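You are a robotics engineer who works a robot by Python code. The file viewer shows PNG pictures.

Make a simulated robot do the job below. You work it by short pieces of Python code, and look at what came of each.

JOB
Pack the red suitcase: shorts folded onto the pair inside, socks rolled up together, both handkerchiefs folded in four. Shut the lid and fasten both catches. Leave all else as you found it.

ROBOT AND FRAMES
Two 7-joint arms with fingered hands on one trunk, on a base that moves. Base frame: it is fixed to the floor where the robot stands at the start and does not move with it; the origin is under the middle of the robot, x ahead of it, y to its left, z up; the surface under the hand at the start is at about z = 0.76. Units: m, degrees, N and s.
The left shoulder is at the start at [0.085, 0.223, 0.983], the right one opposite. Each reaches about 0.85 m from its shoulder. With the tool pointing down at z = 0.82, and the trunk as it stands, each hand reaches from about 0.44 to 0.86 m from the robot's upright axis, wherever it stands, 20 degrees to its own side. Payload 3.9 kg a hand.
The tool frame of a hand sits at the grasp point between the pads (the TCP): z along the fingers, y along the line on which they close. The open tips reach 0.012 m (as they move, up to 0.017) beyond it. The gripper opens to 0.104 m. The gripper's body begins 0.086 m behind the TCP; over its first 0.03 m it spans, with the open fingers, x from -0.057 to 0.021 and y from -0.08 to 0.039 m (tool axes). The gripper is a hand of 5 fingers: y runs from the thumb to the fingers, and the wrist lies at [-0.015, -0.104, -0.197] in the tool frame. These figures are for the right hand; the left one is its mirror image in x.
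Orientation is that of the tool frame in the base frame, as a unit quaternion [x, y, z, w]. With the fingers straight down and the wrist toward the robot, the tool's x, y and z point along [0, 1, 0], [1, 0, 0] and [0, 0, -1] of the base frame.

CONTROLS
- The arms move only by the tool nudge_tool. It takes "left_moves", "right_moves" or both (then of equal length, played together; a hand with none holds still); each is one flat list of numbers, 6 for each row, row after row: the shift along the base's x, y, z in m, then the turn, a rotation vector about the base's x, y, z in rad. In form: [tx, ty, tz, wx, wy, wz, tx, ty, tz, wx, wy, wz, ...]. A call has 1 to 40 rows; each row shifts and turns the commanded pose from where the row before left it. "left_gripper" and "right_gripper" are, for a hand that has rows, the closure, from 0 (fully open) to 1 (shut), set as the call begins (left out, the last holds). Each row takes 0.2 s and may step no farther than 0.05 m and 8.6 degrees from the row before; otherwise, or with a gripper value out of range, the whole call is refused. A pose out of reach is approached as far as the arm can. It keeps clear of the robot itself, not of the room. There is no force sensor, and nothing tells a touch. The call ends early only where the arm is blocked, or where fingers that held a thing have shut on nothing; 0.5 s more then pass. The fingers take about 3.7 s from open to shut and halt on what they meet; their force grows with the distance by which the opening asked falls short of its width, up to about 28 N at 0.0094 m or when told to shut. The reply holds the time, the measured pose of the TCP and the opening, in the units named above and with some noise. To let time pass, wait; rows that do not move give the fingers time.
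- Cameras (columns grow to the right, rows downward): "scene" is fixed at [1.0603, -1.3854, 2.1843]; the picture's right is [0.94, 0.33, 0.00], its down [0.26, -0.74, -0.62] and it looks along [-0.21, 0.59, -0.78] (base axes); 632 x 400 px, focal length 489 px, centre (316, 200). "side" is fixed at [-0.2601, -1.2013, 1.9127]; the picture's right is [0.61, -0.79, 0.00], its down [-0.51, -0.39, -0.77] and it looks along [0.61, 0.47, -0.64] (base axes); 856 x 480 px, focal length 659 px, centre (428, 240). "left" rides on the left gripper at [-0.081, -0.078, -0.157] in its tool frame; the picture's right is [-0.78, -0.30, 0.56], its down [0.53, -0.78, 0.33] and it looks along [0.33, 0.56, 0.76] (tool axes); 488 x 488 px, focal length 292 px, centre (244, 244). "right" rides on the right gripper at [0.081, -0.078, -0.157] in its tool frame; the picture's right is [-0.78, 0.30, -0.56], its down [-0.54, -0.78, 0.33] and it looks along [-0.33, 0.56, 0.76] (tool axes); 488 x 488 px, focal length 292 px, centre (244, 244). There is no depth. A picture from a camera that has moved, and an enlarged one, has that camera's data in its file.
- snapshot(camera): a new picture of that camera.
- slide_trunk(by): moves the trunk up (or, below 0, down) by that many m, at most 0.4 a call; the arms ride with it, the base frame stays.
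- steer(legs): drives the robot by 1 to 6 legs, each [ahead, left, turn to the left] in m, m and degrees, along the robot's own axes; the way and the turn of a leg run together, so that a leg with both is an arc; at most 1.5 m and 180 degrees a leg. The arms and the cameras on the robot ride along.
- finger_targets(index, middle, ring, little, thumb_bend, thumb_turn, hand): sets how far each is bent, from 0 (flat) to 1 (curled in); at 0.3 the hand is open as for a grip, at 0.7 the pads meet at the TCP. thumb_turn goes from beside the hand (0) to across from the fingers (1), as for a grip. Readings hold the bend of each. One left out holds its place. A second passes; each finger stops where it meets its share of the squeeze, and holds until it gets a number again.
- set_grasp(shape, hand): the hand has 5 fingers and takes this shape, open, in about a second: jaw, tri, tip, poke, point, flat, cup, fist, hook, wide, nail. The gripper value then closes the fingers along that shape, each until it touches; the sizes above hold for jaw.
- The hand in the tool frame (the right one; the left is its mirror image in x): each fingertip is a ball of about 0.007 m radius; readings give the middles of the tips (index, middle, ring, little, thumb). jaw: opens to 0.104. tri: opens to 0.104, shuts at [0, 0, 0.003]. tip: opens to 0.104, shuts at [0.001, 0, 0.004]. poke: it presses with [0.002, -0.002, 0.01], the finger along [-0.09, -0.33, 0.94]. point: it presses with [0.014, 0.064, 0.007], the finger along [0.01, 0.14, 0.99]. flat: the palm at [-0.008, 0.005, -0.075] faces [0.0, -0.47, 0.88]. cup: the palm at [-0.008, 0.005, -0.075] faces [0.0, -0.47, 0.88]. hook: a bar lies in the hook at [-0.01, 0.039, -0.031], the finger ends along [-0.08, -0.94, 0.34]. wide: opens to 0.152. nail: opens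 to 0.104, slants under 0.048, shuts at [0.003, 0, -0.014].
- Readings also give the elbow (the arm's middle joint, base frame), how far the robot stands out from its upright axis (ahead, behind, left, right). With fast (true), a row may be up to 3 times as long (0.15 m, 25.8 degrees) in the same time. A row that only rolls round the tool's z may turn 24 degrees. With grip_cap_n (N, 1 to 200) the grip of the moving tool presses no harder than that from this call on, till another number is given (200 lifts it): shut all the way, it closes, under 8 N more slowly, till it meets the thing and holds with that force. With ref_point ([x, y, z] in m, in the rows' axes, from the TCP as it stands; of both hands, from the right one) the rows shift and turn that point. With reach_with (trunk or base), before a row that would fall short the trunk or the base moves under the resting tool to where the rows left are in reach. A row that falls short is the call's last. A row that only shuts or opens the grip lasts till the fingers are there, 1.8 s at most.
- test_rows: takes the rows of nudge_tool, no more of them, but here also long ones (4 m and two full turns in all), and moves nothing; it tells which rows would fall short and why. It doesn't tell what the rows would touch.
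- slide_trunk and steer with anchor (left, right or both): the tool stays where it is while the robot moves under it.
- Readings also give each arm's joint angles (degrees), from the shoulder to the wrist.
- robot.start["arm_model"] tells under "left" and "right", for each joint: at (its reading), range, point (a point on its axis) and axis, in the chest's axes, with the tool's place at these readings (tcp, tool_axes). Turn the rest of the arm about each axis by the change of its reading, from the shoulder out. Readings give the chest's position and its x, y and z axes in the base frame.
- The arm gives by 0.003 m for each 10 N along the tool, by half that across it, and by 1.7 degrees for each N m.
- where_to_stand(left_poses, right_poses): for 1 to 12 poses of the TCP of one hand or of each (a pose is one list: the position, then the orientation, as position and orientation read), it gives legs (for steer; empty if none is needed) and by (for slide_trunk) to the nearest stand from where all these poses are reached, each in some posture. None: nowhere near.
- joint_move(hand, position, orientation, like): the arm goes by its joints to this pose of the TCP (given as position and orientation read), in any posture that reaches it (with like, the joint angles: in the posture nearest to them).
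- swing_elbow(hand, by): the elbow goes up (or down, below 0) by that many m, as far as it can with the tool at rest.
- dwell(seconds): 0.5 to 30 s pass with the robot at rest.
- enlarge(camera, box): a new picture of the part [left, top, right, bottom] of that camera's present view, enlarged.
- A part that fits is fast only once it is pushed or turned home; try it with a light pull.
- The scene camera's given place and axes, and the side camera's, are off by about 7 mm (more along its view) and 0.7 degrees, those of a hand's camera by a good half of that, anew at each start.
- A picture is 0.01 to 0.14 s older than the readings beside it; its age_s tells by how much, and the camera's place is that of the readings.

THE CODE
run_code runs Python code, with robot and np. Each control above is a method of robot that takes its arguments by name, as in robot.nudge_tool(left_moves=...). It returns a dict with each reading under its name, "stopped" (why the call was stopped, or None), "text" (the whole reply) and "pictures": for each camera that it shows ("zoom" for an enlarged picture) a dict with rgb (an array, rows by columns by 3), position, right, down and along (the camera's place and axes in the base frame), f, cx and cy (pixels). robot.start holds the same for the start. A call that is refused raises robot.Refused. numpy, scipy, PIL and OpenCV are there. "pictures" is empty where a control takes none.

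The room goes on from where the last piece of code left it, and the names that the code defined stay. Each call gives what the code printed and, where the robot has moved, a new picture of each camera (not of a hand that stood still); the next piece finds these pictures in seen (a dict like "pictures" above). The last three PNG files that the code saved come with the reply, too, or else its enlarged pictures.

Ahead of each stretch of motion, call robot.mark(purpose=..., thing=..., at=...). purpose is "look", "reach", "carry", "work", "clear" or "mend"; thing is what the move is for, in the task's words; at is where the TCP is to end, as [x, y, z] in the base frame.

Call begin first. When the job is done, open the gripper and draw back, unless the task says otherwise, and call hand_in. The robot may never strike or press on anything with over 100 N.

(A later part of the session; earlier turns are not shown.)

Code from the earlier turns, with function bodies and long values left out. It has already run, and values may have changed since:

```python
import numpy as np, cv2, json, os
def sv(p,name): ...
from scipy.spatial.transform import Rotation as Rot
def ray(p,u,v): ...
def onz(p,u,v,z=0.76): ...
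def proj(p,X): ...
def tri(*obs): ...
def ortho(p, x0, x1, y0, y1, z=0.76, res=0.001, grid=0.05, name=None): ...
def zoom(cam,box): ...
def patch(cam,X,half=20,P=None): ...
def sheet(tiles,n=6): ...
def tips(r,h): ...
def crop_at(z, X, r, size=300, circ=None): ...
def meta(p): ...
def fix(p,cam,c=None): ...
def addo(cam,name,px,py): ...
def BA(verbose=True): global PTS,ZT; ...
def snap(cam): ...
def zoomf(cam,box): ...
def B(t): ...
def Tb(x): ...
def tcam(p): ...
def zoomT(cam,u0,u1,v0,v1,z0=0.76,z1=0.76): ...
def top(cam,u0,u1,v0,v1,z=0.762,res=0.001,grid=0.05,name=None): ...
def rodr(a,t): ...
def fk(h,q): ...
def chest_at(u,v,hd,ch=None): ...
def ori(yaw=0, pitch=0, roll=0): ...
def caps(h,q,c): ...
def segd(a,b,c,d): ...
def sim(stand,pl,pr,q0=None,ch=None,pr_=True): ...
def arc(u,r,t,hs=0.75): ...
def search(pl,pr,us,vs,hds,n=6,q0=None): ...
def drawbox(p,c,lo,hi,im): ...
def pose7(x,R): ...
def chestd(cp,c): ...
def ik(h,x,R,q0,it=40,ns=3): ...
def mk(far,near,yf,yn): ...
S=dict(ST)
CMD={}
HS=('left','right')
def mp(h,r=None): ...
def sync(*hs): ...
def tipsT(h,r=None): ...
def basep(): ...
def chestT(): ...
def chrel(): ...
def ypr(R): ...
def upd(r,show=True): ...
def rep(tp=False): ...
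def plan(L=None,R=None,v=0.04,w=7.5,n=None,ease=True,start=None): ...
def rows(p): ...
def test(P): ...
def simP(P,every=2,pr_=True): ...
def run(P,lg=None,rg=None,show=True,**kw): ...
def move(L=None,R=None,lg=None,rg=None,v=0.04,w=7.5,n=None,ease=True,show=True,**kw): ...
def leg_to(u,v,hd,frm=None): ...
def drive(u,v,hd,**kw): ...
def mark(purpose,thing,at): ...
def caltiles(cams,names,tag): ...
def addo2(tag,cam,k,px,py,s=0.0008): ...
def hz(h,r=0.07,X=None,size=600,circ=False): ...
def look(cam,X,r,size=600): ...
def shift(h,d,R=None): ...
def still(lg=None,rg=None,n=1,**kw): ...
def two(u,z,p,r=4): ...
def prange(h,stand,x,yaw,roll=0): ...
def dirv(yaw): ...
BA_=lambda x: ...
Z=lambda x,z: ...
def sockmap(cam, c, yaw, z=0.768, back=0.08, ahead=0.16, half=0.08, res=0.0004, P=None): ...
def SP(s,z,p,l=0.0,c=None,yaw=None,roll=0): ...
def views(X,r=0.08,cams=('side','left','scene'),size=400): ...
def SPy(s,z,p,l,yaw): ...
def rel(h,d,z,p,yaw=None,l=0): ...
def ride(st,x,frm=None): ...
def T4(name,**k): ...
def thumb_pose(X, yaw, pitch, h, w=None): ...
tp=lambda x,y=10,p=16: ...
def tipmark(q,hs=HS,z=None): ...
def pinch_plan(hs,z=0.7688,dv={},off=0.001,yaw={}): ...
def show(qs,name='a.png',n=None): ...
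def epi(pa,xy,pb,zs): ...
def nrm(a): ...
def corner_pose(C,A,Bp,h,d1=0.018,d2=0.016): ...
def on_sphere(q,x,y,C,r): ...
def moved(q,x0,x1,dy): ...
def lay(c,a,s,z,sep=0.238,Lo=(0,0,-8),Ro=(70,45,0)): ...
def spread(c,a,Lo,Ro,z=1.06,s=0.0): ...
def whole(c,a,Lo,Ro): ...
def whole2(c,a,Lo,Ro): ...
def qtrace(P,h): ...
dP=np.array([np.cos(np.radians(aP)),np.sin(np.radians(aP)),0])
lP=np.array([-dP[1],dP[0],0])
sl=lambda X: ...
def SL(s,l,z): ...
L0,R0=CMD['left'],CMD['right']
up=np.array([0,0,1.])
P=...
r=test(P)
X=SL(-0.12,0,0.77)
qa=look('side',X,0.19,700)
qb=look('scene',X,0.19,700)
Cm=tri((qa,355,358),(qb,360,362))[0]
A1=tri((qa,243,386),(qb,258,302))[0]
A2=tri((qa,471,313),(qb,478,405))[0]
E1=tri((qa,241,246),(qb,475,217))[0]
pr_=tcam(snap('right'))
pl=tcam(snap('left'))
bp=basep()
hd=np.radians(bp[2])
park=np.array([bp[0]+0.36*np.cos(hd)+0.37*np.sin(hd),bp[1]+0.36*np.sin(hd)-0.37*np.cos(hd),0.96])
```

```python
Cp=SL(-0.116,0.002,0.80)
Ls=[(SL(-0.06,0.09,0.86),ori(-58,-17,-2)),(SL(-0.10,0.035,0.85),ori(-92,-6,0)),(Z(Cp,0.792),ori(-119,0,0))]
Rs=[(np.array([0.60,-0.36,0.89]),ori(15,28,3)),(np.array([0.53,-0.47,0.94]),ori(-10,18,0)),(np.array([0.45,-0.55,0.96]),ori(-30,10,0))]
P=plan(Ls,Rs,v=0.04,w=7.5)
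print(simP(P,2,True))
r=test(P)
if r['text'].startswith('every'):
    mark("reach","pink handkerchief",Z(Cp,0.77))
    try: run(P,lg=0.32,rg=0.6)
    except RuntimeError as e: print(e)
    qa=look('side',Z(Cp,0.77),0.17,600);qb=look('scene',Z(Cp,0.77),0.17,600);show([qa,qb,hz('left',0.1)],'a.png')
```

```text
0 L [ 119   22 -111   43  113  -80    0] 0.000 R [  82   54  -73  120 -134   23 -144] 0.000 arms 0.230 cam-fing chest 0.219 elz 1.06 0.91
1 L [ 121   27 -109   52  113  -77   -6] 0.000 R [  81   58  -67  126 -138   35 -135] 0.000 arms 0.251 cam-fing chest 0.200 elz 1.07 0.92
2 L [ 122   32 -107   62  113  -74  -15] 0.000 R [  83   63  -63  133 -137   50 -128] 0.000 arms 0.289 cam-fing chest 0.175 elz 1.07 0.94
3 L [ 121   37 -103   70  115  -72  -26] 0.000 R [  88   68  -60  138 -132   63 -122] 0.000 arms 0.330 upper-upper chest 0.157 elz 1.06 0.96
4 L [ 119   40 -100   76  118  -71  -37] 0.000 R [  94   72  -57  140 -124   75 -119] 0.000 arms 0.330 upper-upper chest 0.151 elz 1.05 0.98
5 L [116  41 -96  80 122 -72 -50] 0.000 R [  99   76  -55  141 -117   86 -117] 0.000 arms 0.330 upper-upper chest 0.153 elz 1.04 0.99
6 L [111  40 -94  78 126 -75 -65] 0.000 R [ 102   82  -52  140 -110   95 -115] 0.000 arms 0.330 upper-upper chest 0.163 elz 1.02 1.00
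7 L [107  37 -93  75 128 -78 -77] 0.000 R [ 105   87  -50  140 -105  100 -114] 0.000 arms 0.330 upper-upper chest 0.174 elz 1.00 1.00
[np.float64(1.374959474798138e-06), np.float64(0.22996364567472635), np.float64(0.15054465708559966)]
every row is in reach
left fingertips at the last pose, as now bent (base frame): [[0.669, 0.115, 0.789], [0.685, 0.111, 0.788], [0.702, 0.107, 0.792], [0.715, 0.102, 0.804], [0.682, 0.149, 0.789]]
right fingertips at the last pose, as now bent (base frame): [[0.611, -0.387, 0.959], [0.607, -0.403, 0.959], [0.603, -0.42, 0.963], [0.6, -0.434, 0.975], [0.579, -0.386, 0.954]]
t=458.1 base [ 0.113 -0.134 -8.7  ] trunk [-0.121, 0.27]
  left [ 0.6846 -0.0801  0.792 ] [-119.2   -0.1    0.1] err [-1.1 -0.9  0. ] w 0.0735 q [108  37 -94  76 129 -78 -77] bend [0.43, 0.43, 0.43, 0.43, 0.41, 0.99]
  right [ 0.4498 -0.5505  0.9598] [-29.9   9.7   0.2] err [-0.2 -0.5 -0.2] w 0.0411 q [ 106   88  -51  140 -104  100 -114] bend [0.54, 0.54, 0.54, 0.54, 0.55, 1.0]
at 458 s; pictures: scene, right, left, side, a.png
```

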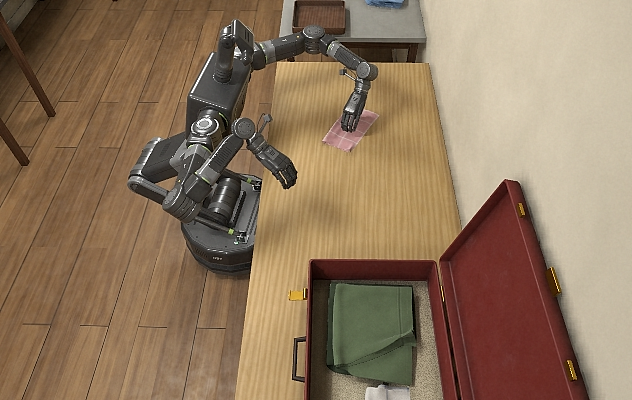

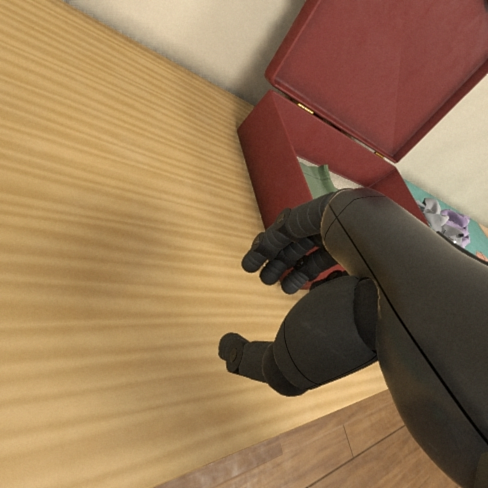

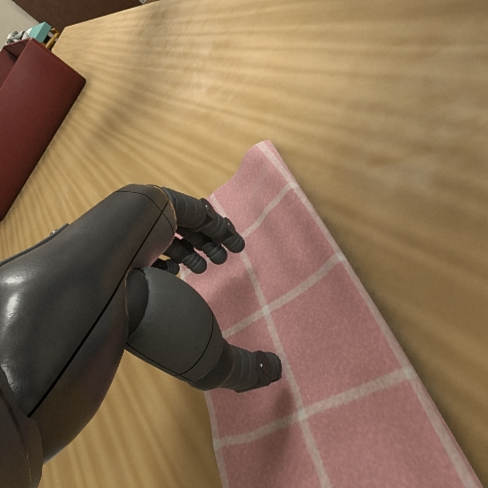

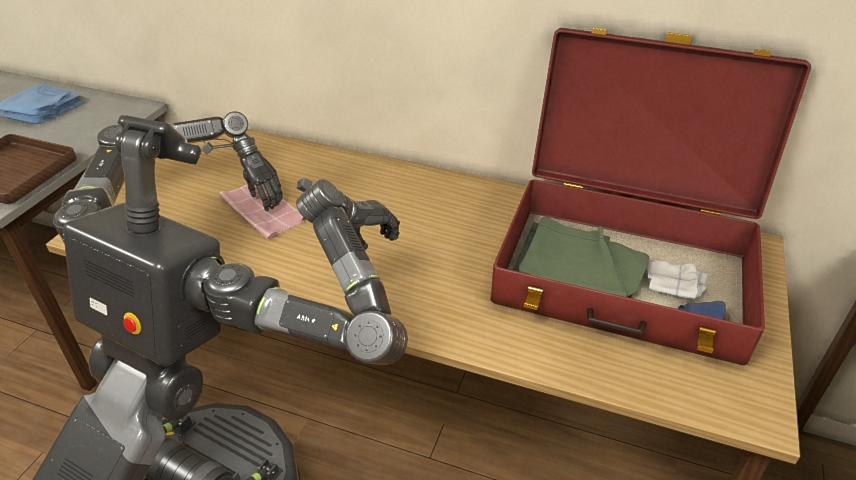

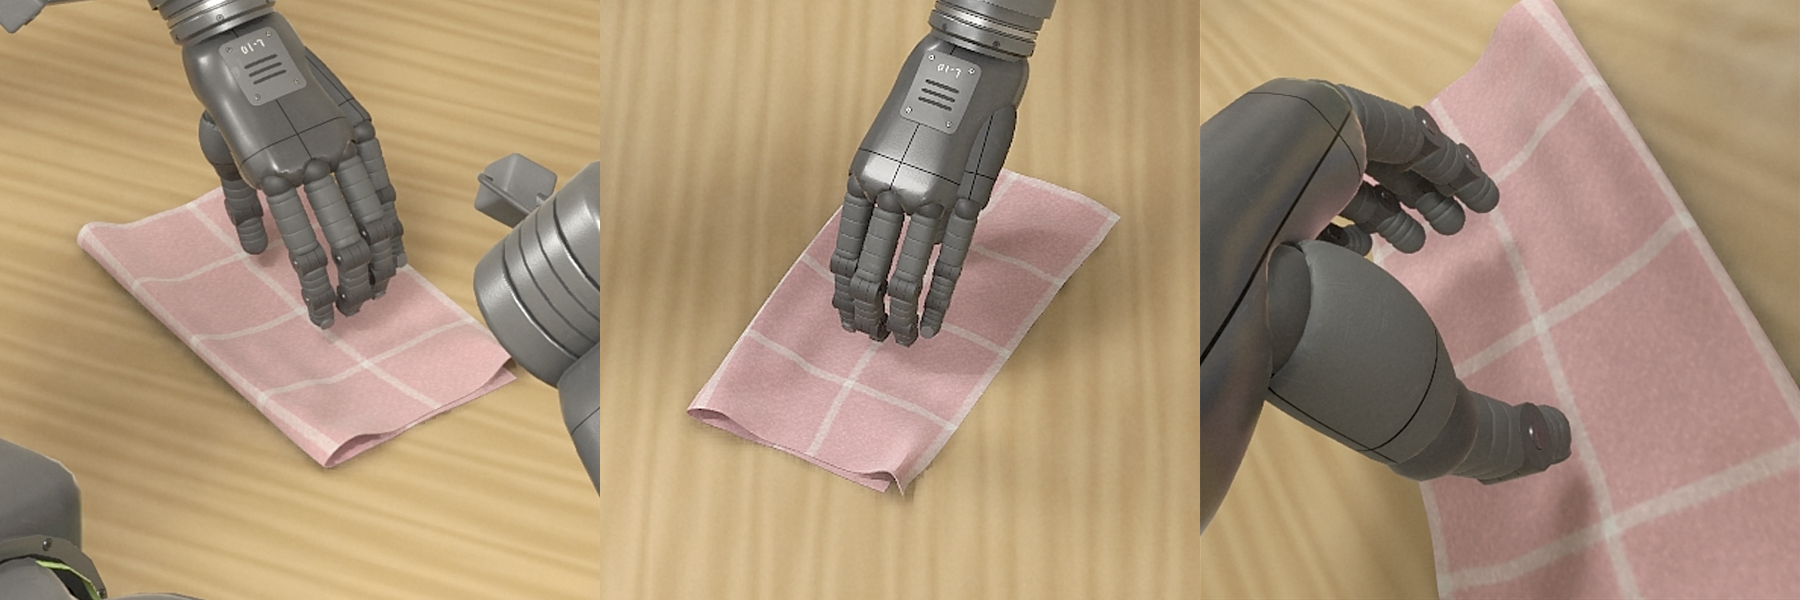

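```python
mark("reach","pink handkerchief",Z(Cp,0.769))
x0=CMD['left'][0]
P={'left':[CMD['left'],(Z(x0,0.782),ori(-119,0,0)),(Z(x0,0.774),ori(-119,0,0)),(Z(x0,0.769),ori(-119,0,0))]}
run(P)
print(np.round(tipsT('left'),4))
n=15
P={'left':[CMD['left']]+[(Z(x0,0.769),ori(-119,1.5*(i+1)/n,0)) for i in range(n)]}
try: run(P,lg=1)
except RuntimeError as e: print(e)
print(np.round(tipsT('left'),4))
qa=look('side',Z(Cp,0.77),0.15,600);qb=look('scene',Z(Cp,0.77),0.15,600);show([qa,qb,hz('left',0.09)],'a.png')
```

```text
t=459.1 base [ 0.113 -0.134 -8.7  ] trunk [-0.121, 0.27]
  left [ 0.685  -0.0805  0.7721] [-119.2    0.2    0.3] err [-0.7 -1.3  3.1] w 0.0711 q [106  37 -94  75 128 -76 -78] bend [0.43, 0.43, 0.45, 0.46, 0.42, 0.99]
  right [ 0.4492 -0.5506  0.9601] [-29.9   9.8   0.1] err [-0.8 -0.6  0.1] w 0.0411 q [ 106   87  -51  140 -104  100 -114] bend [0.54, 0.54, 0.54, 0.54, 0.55, 1.0]
[[ 0.6588 -0.1143  0.7684]
 [ 0.674  -0.1228  0.7693]
 [ 0.6906 -0.1289  0.7725]
 [ 0.702  -0.1374  0.7843]
 [ 0.7054 -0.0437  0.7686]]
t=462.3 base [ 0.113 -0.134 -8.7  ] trunk [-0.121, 0.27]
  left [ 0.6858 -0.0814  0.7734] [-119.1    1.4    0.1] err [ 0.1 -2.2  4.4] w 0.0024 q [105  37 -94  75 129 -76 -79] bend [0.63, 0.7, 0.71, 0.71, 0.72, 1.0]
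  right [ 0.4496 -0.5509  0.96  ] [-29.9   9.8   0.1] err [-0.4 -0.9  0. ] w 0.0411 q [ 106   87  -51  140 -104  100 -114] bend [0.54, 0.54, 0.54, 0.54, 0.55, 1.0]
[[ 0.6712 -0.0888  0.7694]
 [ 0.6931 -0.093   0.7703]
 [ 0.7086 -0.0977  0.7737]
 [ 0.7211 -0.1065  0.7856]
 [ 0.683  -0.0825  0.7753]]
at 462 s; pictures: scene, left, side, a.png
```

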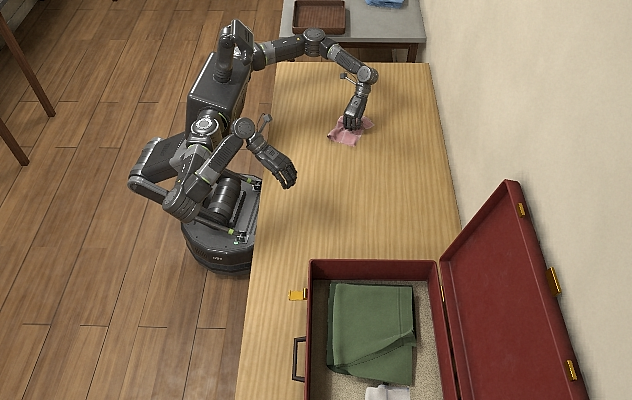

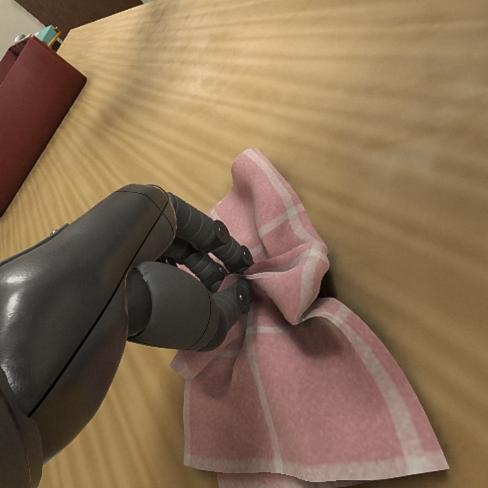

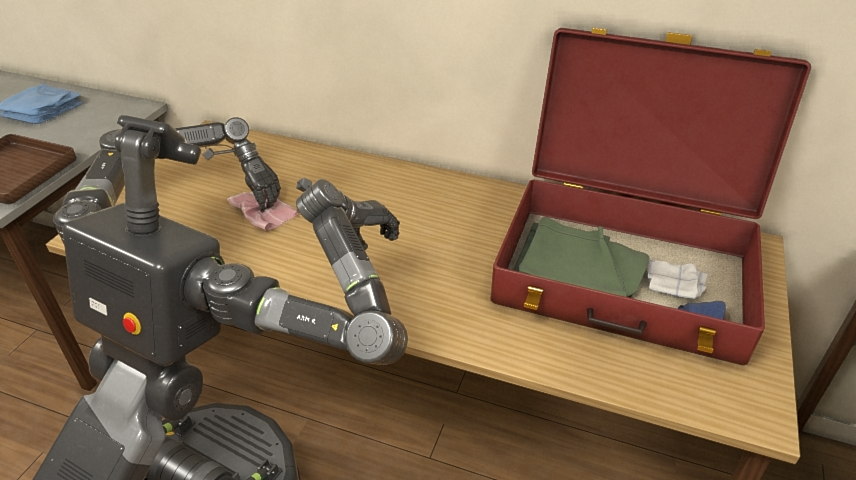

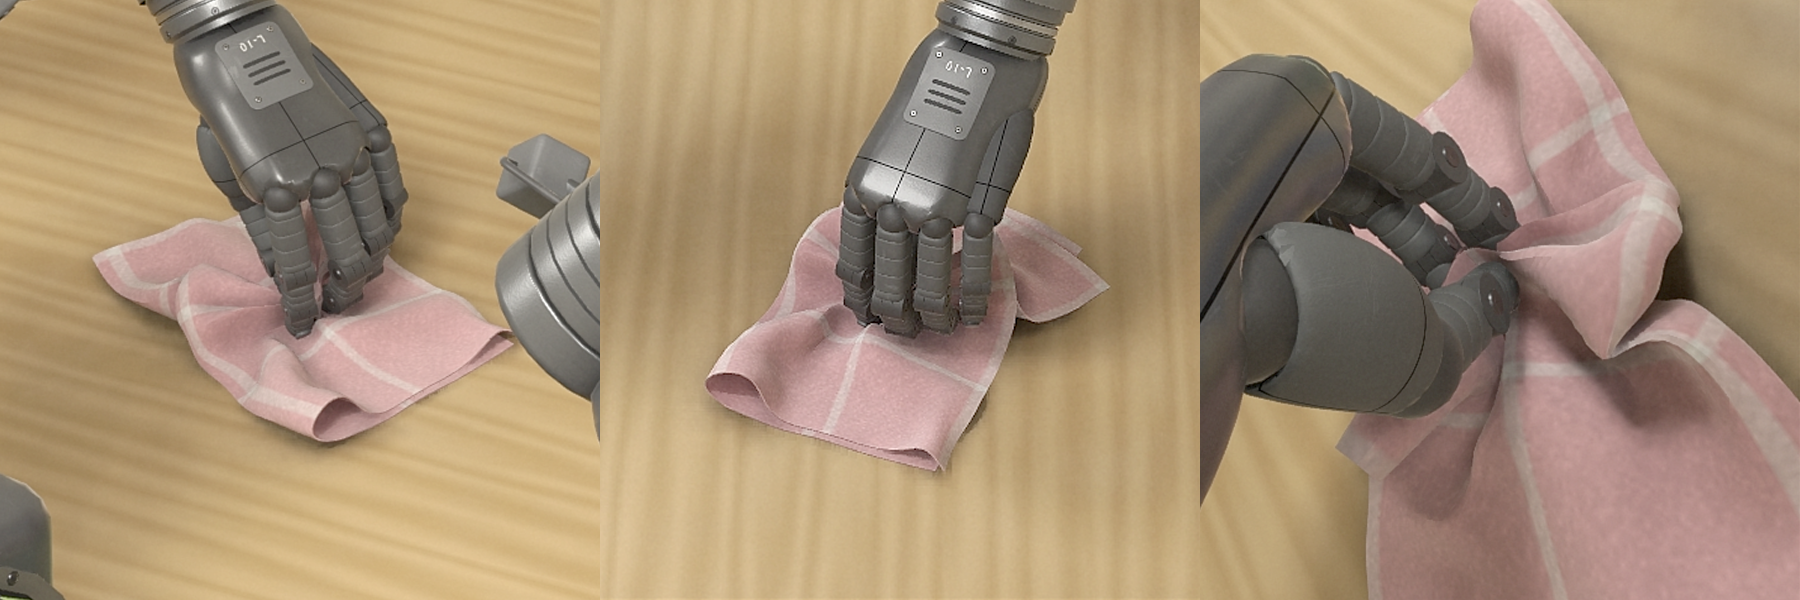

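```python
mark("work","pink handkerchief",Z(Cp,0.82))
R1=CMD['left'][1]
P={'left':[CMD['left']]+[(Z(x0,z),R1) for z in (0.775,0.785,0.797,0.81,0.82)]}
try: run(P)
except RuntimeError as e: print(e)
qa=look('side',Z(Cp,0.79),0.13,600);qb=look('scene',Z(Cp,0.79),0.13,600);show([qa,qb,hz('left',0.09)],'a.png')
```

```text
t=464.3 base [ 0.113 -0.134 -8.7  ] trunk [-0.121, 0.27]
  left [ 0.686  -0.0803  0.8198] [-119.1    1.6    0. ] err [ 0.3 -1.1 -0.2] w 0.0024 q [109  37 -92  74 130 -80 -76] bend [0.63, 0.7, 0.71, 0.71, 0.72, 1.0]
  right [ 0.4497 -0.5504  0.9602] [-29.9   9.8   0.1] err [-0.3 -0.4  0.2] w 0.0411 q [ 106   87  -51  140 -104  100 -114] bend [0.54, 0.54, 0.54, 0.54, 0.55, 1.0]
at 464 s; pictures: scene, left, side, a.png
```

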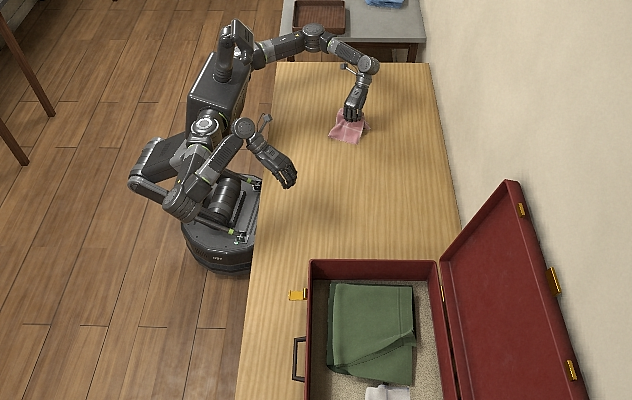

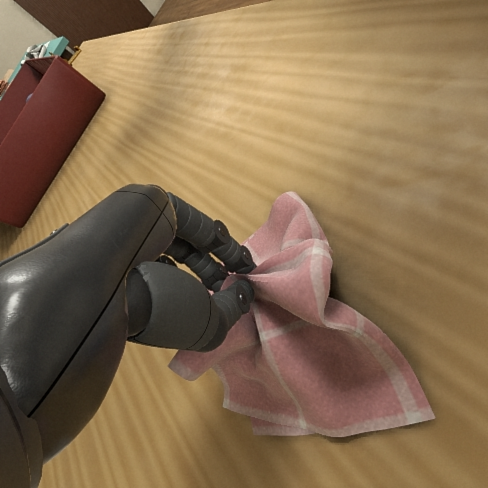

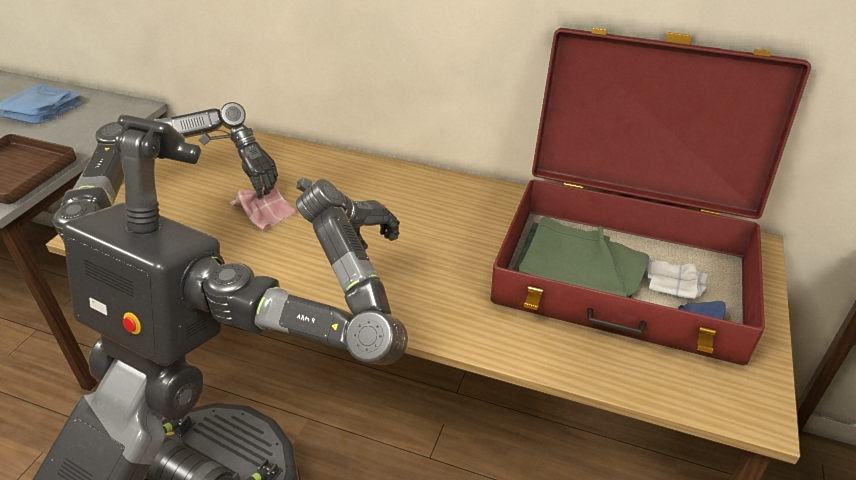

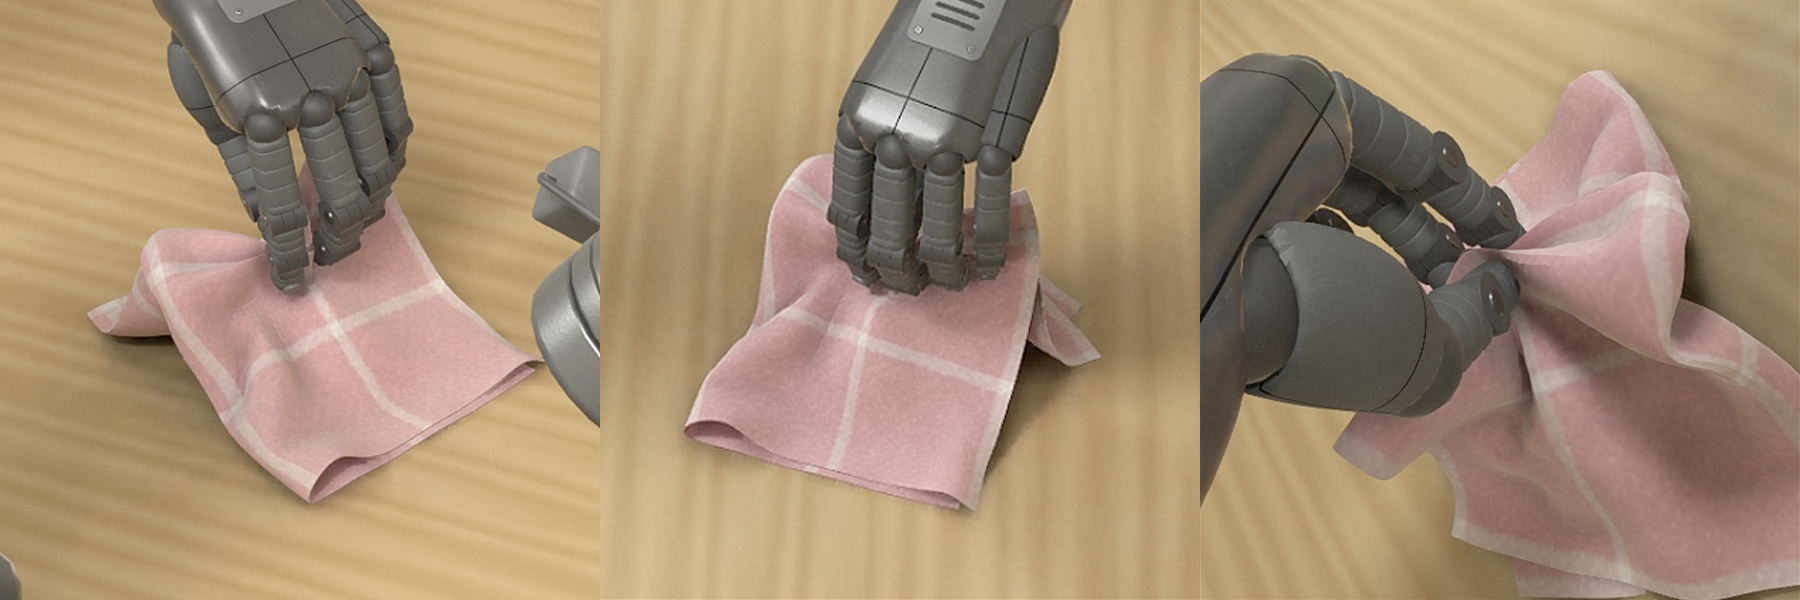

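```python
qa=look('side',[0.74,-1.02,0.80],0.2,800);qb=look('scene',[0.74,-1.0,0.80],0.17,800);show([qa,qb],'a.png')
T=np.array([1.06,-1.1085,1.275])
ta=look('side',T,0.06,600);tb=look('scene',T,0.06,600);tc=look('scene',[0.51,-0.918,0.85],0.05,600);show([ta,tb,tc],'b.png')
print(chrel())
print({k:v for k,v in S.items() if 'chest' in k or 'trunk' in k or 'stand' in k})
```

```text
(array([0.046 , 0.0002, 0.9971]), array([[ 0.9662,  0.004 ,  0.2578],
       [-0.0037,  1.    , -0.0018],
       [-0.2578,  0.0008,  0.9662]]))
{'trunk travel left (down, up)': [-0.121, 0.27], 'stands out': [0.67, 0.44, 0.47, 0.62], 'chest position': [0.1931, -0.0865, 0.9971], 'chest axes': [[0.9554, 0.1442, -0.2578], [-0.149, 0.9888, 0.0008], [0.2551, 0.0377, 0.9662]]}
at 464 s; pictures: a.png, b.png
```

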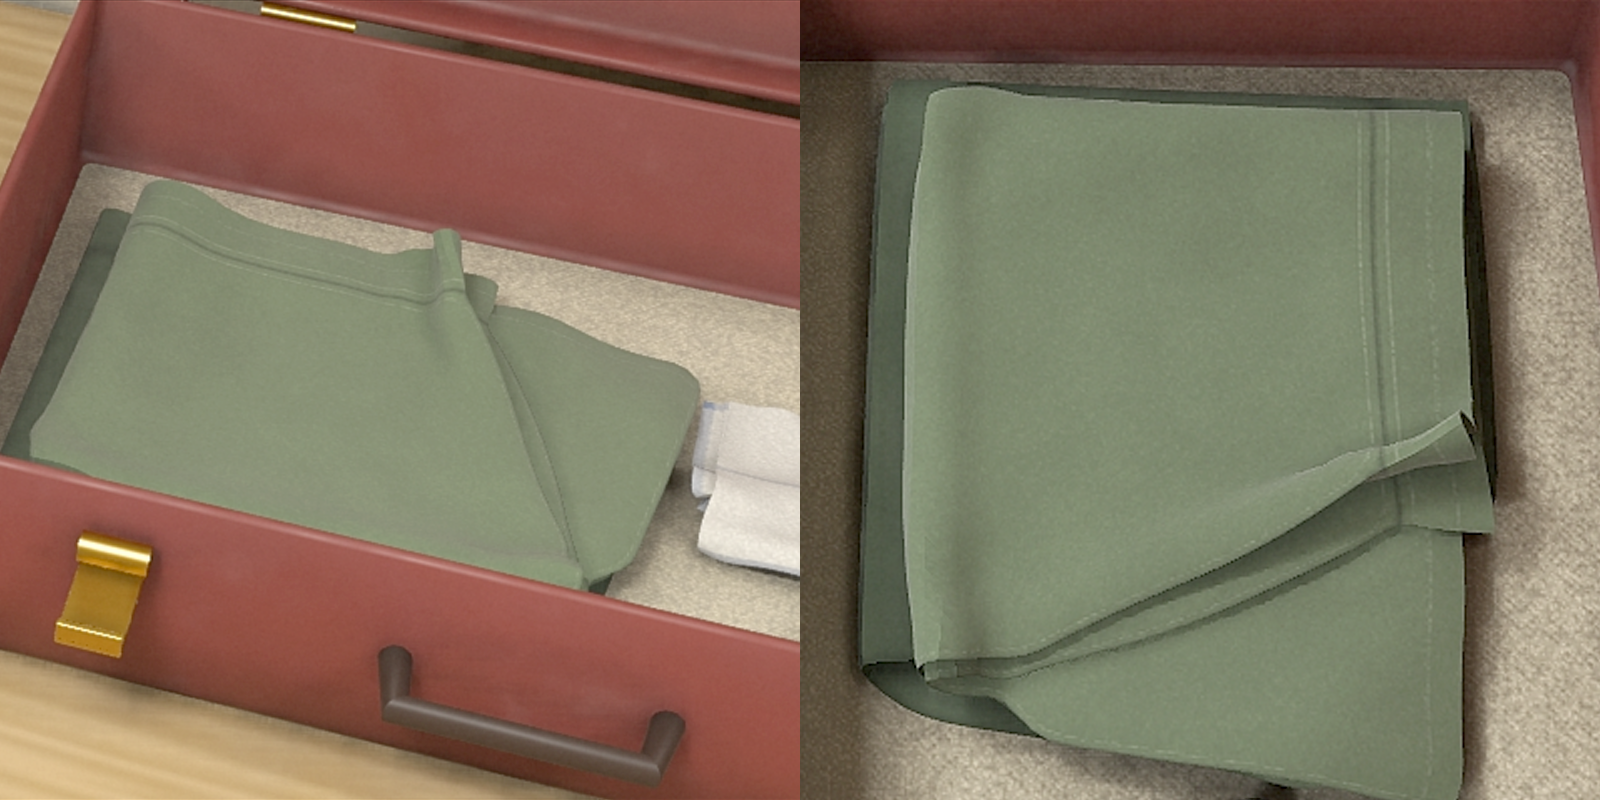

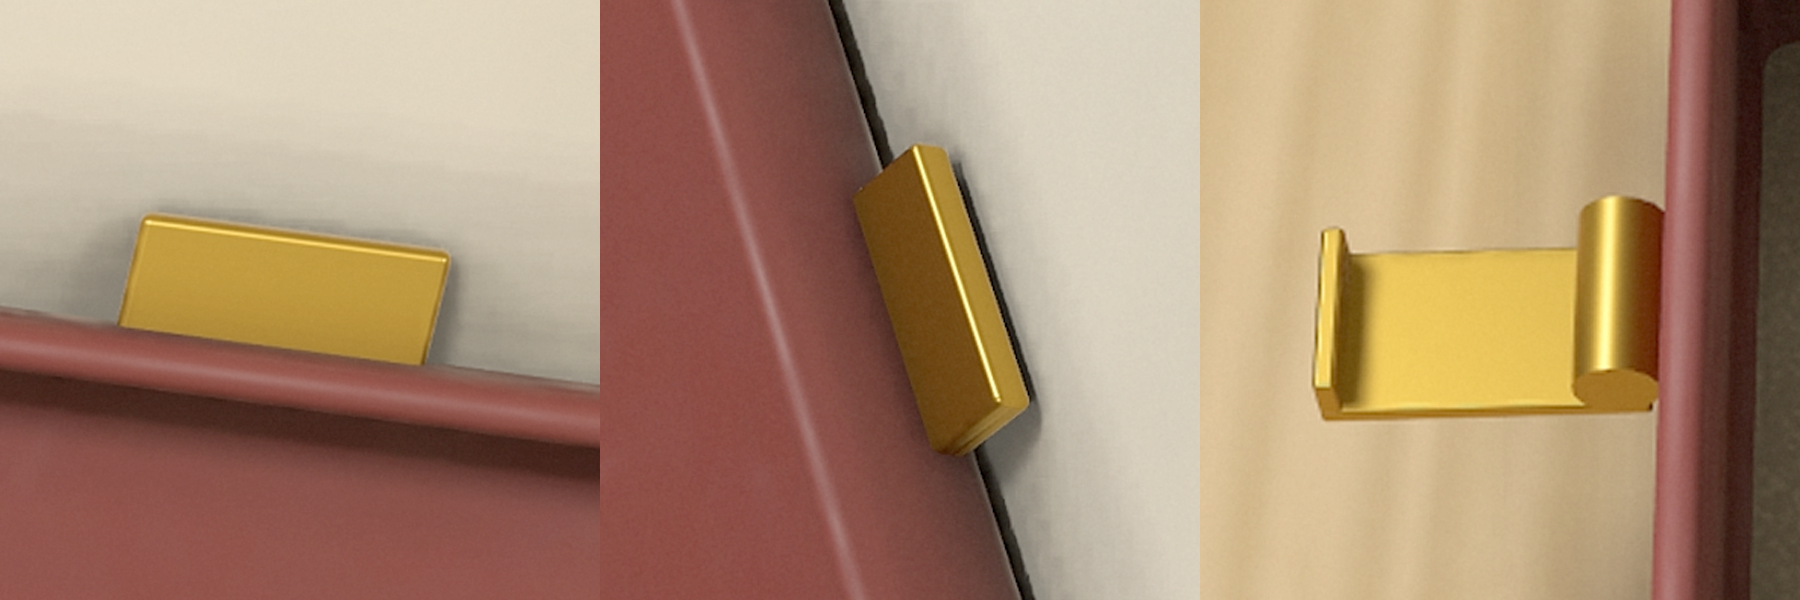

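```python
y,Sx,Pj,Aj=fk('left',S['left_joint angles'])
print('upper',np.linalg.norm(Pj[3]-Pj[1]),'fore',np.linalg.norm(Pj[5]-Pj[3]),np.round(Pj,3))
for nm,a_,b_ in (('tab top-front left',(146,218),(916,148)),('tab top-front right',(447,255),(998,402))):
    print(nm,tri((ta,*a_),(tb,b_[0]-600,b_[1])))
print('tab base right/left',[np.round(x,4) for x in (tri((ta,424,366),(tb,338,445))[0],)])
# lid angle poses
def tabp(phi,r=0.418,n=0.02):
    p=np.radians(phi);return np.array([0.94-r*np.cos(p)+n*np.sin(p),-1.1085,0.88+r*np.sin(p)+n*np.cos(p)])
print(tabp(105),tabp(0))
def bpose(x,R):
    Rz=Rot.from_euler('z',17.5,degrees=True).as_matrix();return list(map(float,B(x)))+list(map(float,Rot.from_matrix(Rz@R).as_quat()))
for h in ('left','right'):
    ps=[bpose(tabp(ph),ori(0,p,0)) for ph,p in((105,38),(80,30),(50,35),(25,50))]
    r=robot.where_to_stand(**{h+'_poses':ps});print(h,r['text'][:400])
```

```text
upper 0.328241877827101 fore 0.30304928091863004 [[0.038 0.153 0.   ]
 [0.038 0.223 0.   ]
 [0.111 0.282 0.026]
 [0.295 0.405 0.09 ]
 [0.38  0.363 0.116]
 [0.538 0.238 0.162]
 [0.537 0.206 0.118]]
tab top-front left (array([ 1.0692, -1.0769,  1.2832]), [0.0010470593368699945, 0.0010470593368700923])
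tab top-front right (array([ 1.0689, -1.1347,  1.2837]), [0.001089125237164967, 0.001089125237164515])
tab base right/left [array([ 1.0644, -1.1347,  1.2635])]
[ 1.0675 -1.1085  1.2786] [ 0.522  -1.1085  0.9   ]
left legs: [[0.225, -0.75, 0.0], [0.0, 0.0, -60.0]]
by: 0.2
right legs: [[0.3, -0.525, 0.0], [0.0, 0.0, 30.0]]
by: 0.2
at 464 s; pictures: scene, side
```

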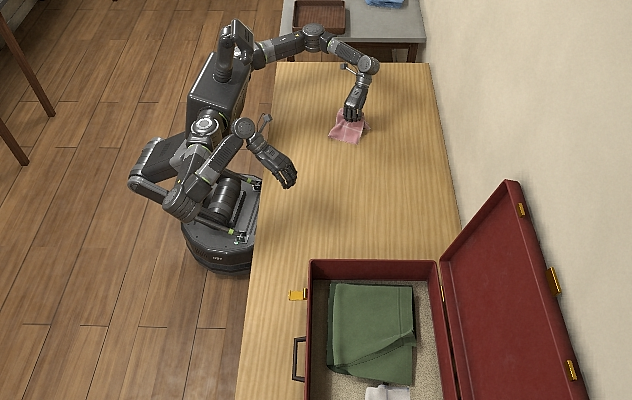

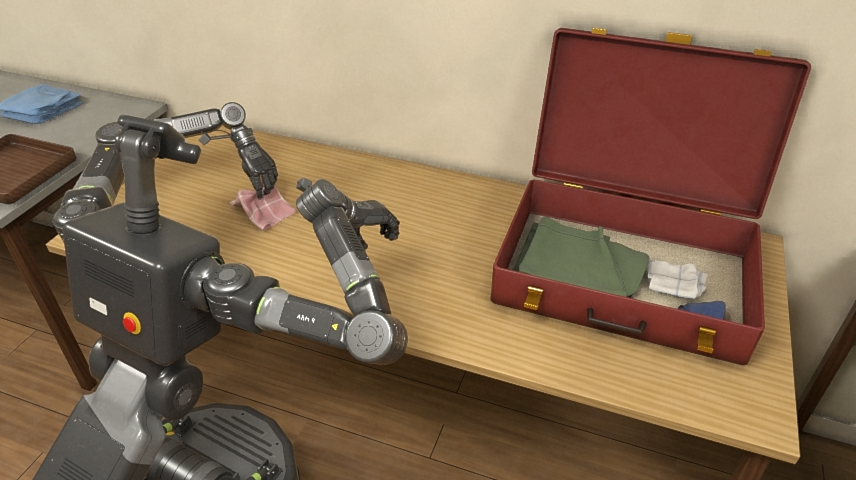

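```python
def sweep(u=0.745,yaw=-90):
    return [(np.array([u,v,z]),ori(yaw,p,0)) for v,z,p in((-0.885,1.035,-3),(-0.895,0.95,-20),(-0.95,0.915,-30),(-1.01,0.89,-34),(-1.06,0.855,-35),(-1.10,0.822,-30))]
q0={h:S[h+'_joint angles'] for h in HS}
for st in ((0.12,-1.07,-28),(0.12,-1.03,-20),(0.125,-1.12,-25)):
    W=sweep();Rr=Rot.from_euler('z',basep()[2]-st[2],degrees=True).as_matrix()
    tgt=(ride(st,W[0][0]),Rr@W[0][1]);print(st,np.round(tgt[0],3),ypr(tgt[1]))
    P=plan([(Z(CMD['left'][0],0.9),CMD['left'][1]),tgt]);w,q=sim(basep(),P['left'],None,q0=q0,ch=chrel(),pr_=False);print(np.round(w,3),np.round(q['left']))
    P=plan(W[1:],start={'left':W[0]});w,q=sim(st,P['left'][::2],None,q0=q,ch=chrel(),pr_=False);print(np.round(w,3),np.round(q['left']))
    for dz in (0.2,0.26):
        ch=(chrel()[0]+[0,0,dz],chrel()[1])
        for yw,p in((0,40),(-10,50)):
            P=plan([(np.array([0.85,-1.1,1.3]),ori(-30,20,0)),(tabp(105),ori(yw,p,0))],start={'left':(W[-1][0]+[0,0,dz],W[-1][1])});w,q2=sim(st,P['left'][::2],None,q0=q,ch=ch,pr_=False);print('  lid',dz,yw,p,np.round(w,3),np.round(q2['left']))
```

```text
(0.12, -1.07, -28) [0.641 0.247 1.035] [-70.7  -3.    0. ]
[0.    0.33  0.174] [ 145.   71.  -97.   70.  123. -104.  -50.]
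[0.    0.33  0.174] [ 125.   42. -111.   81.  109.  -78.  -27.]
  lid 0.2 0 40 [0.    0.33  0.174] [ 133.   30. -116.   45.   57.  -44.   59.]
  lid 0.2 -10 50 [0.    0.33  0.174] [ 131.   39. -113.   56.   41.  -33.   68.]
  lid 0.26 0 40 [0.    0.33  0.174] [ 128.   34. -115.   53.   47.  -44.   70.]
  lid 0.26 -10 50 [0.    0.33  0.174] [ 125.   42. -110.   62.   28.  -35.   79.]
(0.12, -1.03, -20) [0.697 0.131 1.035] [-78.7  -3.    0. ]
[0.    0.33  0.174] [137.  56. -94.  66. 126. -97. -49.]
[0.    0.33  0.174] [ 119.   22. -106.   65.  110.  -80.  -30.]
  lid 0.2 0 40 [0.008 0.329 0.174] [ 122.   -0. -112.    4.   77.  -37.   36.]
  lid 0.2 -10 50 [0.    0.33  0.174] [ 126.   16. -114.   34.   53.  -27.   62.]
  lid 0.26 0 40 [0.    0.33  0.174] [ 121.    8. -114.   24.   61.  -38.   57.]
  lid 0.26 -10 50 [0.    0.33  0.174] [ 121.   20. -112.   42.   35.  -29.   78.]
(0.125, -1.12, -25) [0.642 0.266 1.035] [-73.7  -3.   -0. ]
[0.    0.33  0.174] [ 147.   70. -100.   65.  124. -107.  -56.]
[0.    0.33  0.174] [ 128.   45. -115.   84.  111.  -77.  -30.]
  lid 0.2 0 40 [0.    0.33  0.174] [ 135.   32. -118.   49.   60.  -41.   58.]
  lid 0.2 -10 50 [0.    0.33  0.174] [ 133.   41. -115.   58.   43.  -30.   67.]
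  lid 0.26 0 40 [0.    0.33  0.174] [ 131.   36. -119.   56.   49.  -41.   70.]
  lid 0.26 -10 50 [0.    0.33  0.174] [ 126.   44. -112.   64.   29.  -31.   79.]
at 464 s; pictures: none, as the robot has not moved
```

```python
stA=(0.118,-1.06,-25)
W=sweep();Rr=Rot.from_euler('z',basep()[2]-stA[2],degrees=True).as_matrix()
tgt=(ride(stA,W[0][0]),Rr@W[0][1]);print(np.round(tgt[0],3),ypr(tgt[1]))
x0=CMD['left'][0]
P=plan([(Z(x0,0.88),ori(-117,1,0)),(x0+np.array([-0.003,0.04,0.135]),ori(-108,0,0)),(np.array([0.67,0.08,1.015]),ori(-90,-2,0)),tgt],v=0.025,w=5)
r=test(P)
if r['text'].startswith('every'):
    mark("carry","pink handkerchief",W[0][0])
    try: run(P)
    except RuntimeError as e: print(e)
X=mp('left')[0]-[0,0,0.05]
qs=[hz('left',0.1)]
for c in('side','scene'):
    try: qs.append(look(c,X,0.1,600))
    except Exception as e: print(c,e)
show(qs,'a.png')
```

```text
[0.665 0.21  1.035] [-73.7  -3.   -0. ]
every row is in reach
left fingertips at the last pose, as now bent (base frame): [[0.571, 0.384, 1.029], [0.585, 0.401, 1.032], [0.596, 0.413, 1.034], [0.61, 0.42, 1.047], [0.572, 0.396, 1.037]]
t=469.2 base [ 0.113 -0.134 -8.7  ] trunk [-0.121, 0.27]
  left [0.6655 0.2093 1.0352] [-74.3  -3.1  -0.1] err [ 0.2 -0.9  0.2] w 0.0024 q [ 140   65  -92   68  123 -103  -49] bend [0.63, 0.7, 0.71, 0.71, 0.72, 1.0]
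  right [ 0.4498 -0.5494  0.9605] [-29.9   9.8  -0.1] err [-0.2  0.6  0.5] w 0.0411 q [ 106   87  -51  140 -104  100 -114] bend [0.54, 0.54, 0.54, 0.54, 0.55, 1.0]
at 469 s; pictures: scene, left, side, a.png
```

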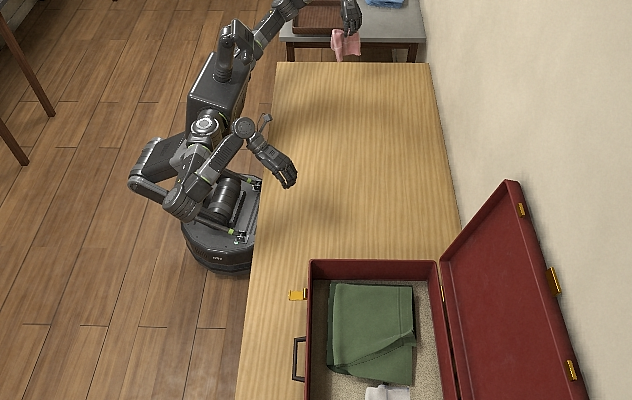

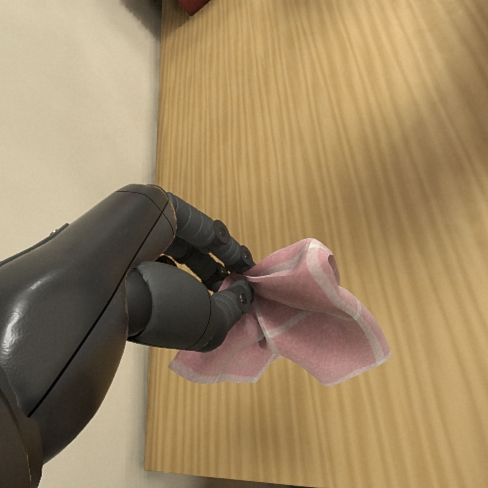

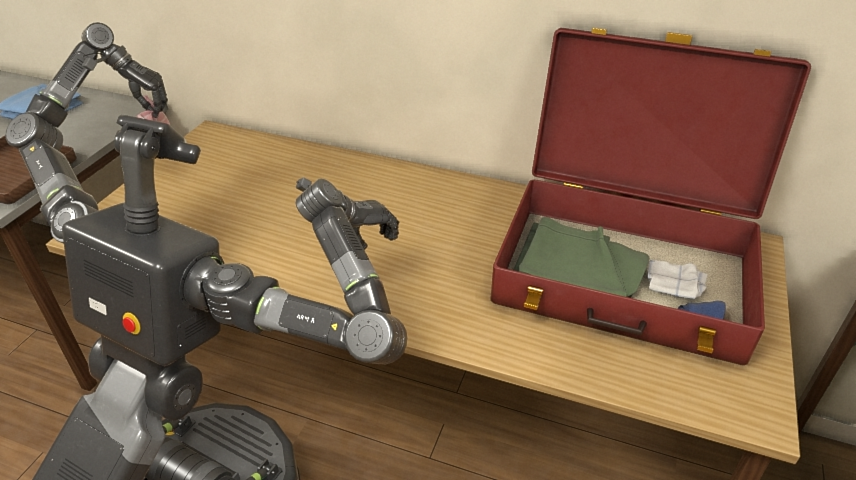

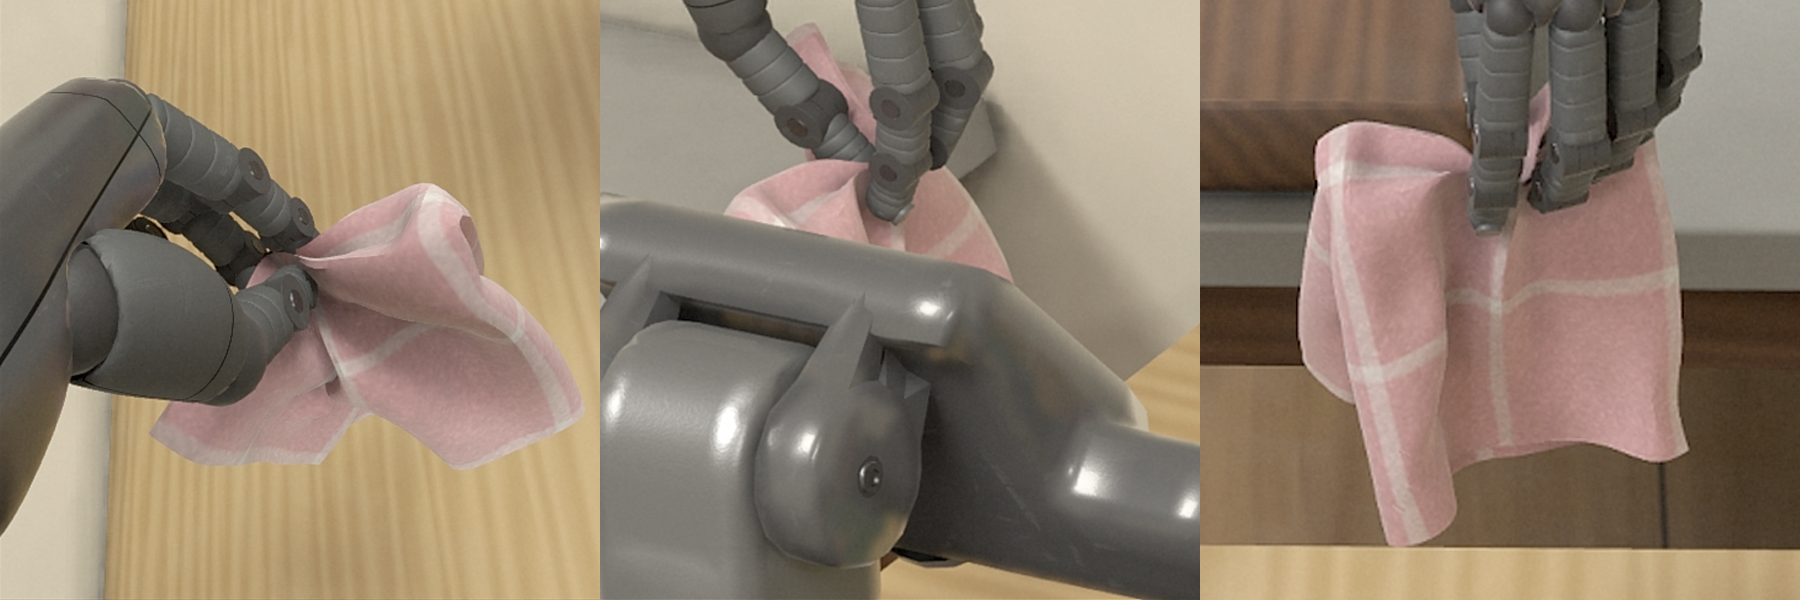

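```python
mark("carry","pink handkerchief",W[0][0])
mid=np.array([0.112,-0.6,-17.0])
legs=[leg_to(*mid),leg_to(*stA,frm=mid)];print(legs)
r=robot.steer(legs=legs);print(r.get('stopped'));upd(r,False);sync();rep()
X=mp('left')[0]-[0,0,0.05]
qs=[hz('left',0.1)]
for c in('side','scene'):
    try: qs.append(look(c,X,0.1,600))
    except Exception as e: print(c,e)
show(qs,'a.png')
```

```text
[[0.10310709259680079, -0.4550970367564179, -8.3], [0.17058927749274777, -0.42764408474713245, -8.0]]
None
t=474.9 base [  0.125  -1.053 -24.2  ] trunk [-0.121, 0.271]
  left [ 0.7494 -0.8706  1.035 ] [-89.7  -3.1  -0.1] err [0. 0. 0.] w 0.0024 q [ 140   65  -92   68  123 -103  -49] bend [0.63, 0.7, 0.71, 0.71, 0.72, 1.0]
  right [ 0.3391 -1.5444  0.9602] [-45.4   9.8   0. ] err [0. 0. 0.] w 0.0411 q [ 106   87  -51  140 -104  100 -114] bend [0.54, 0.54, 0.54, 0.54, 0.55, 1.0]
at 475 s; pictures: scene, right, left, side, a.png
```

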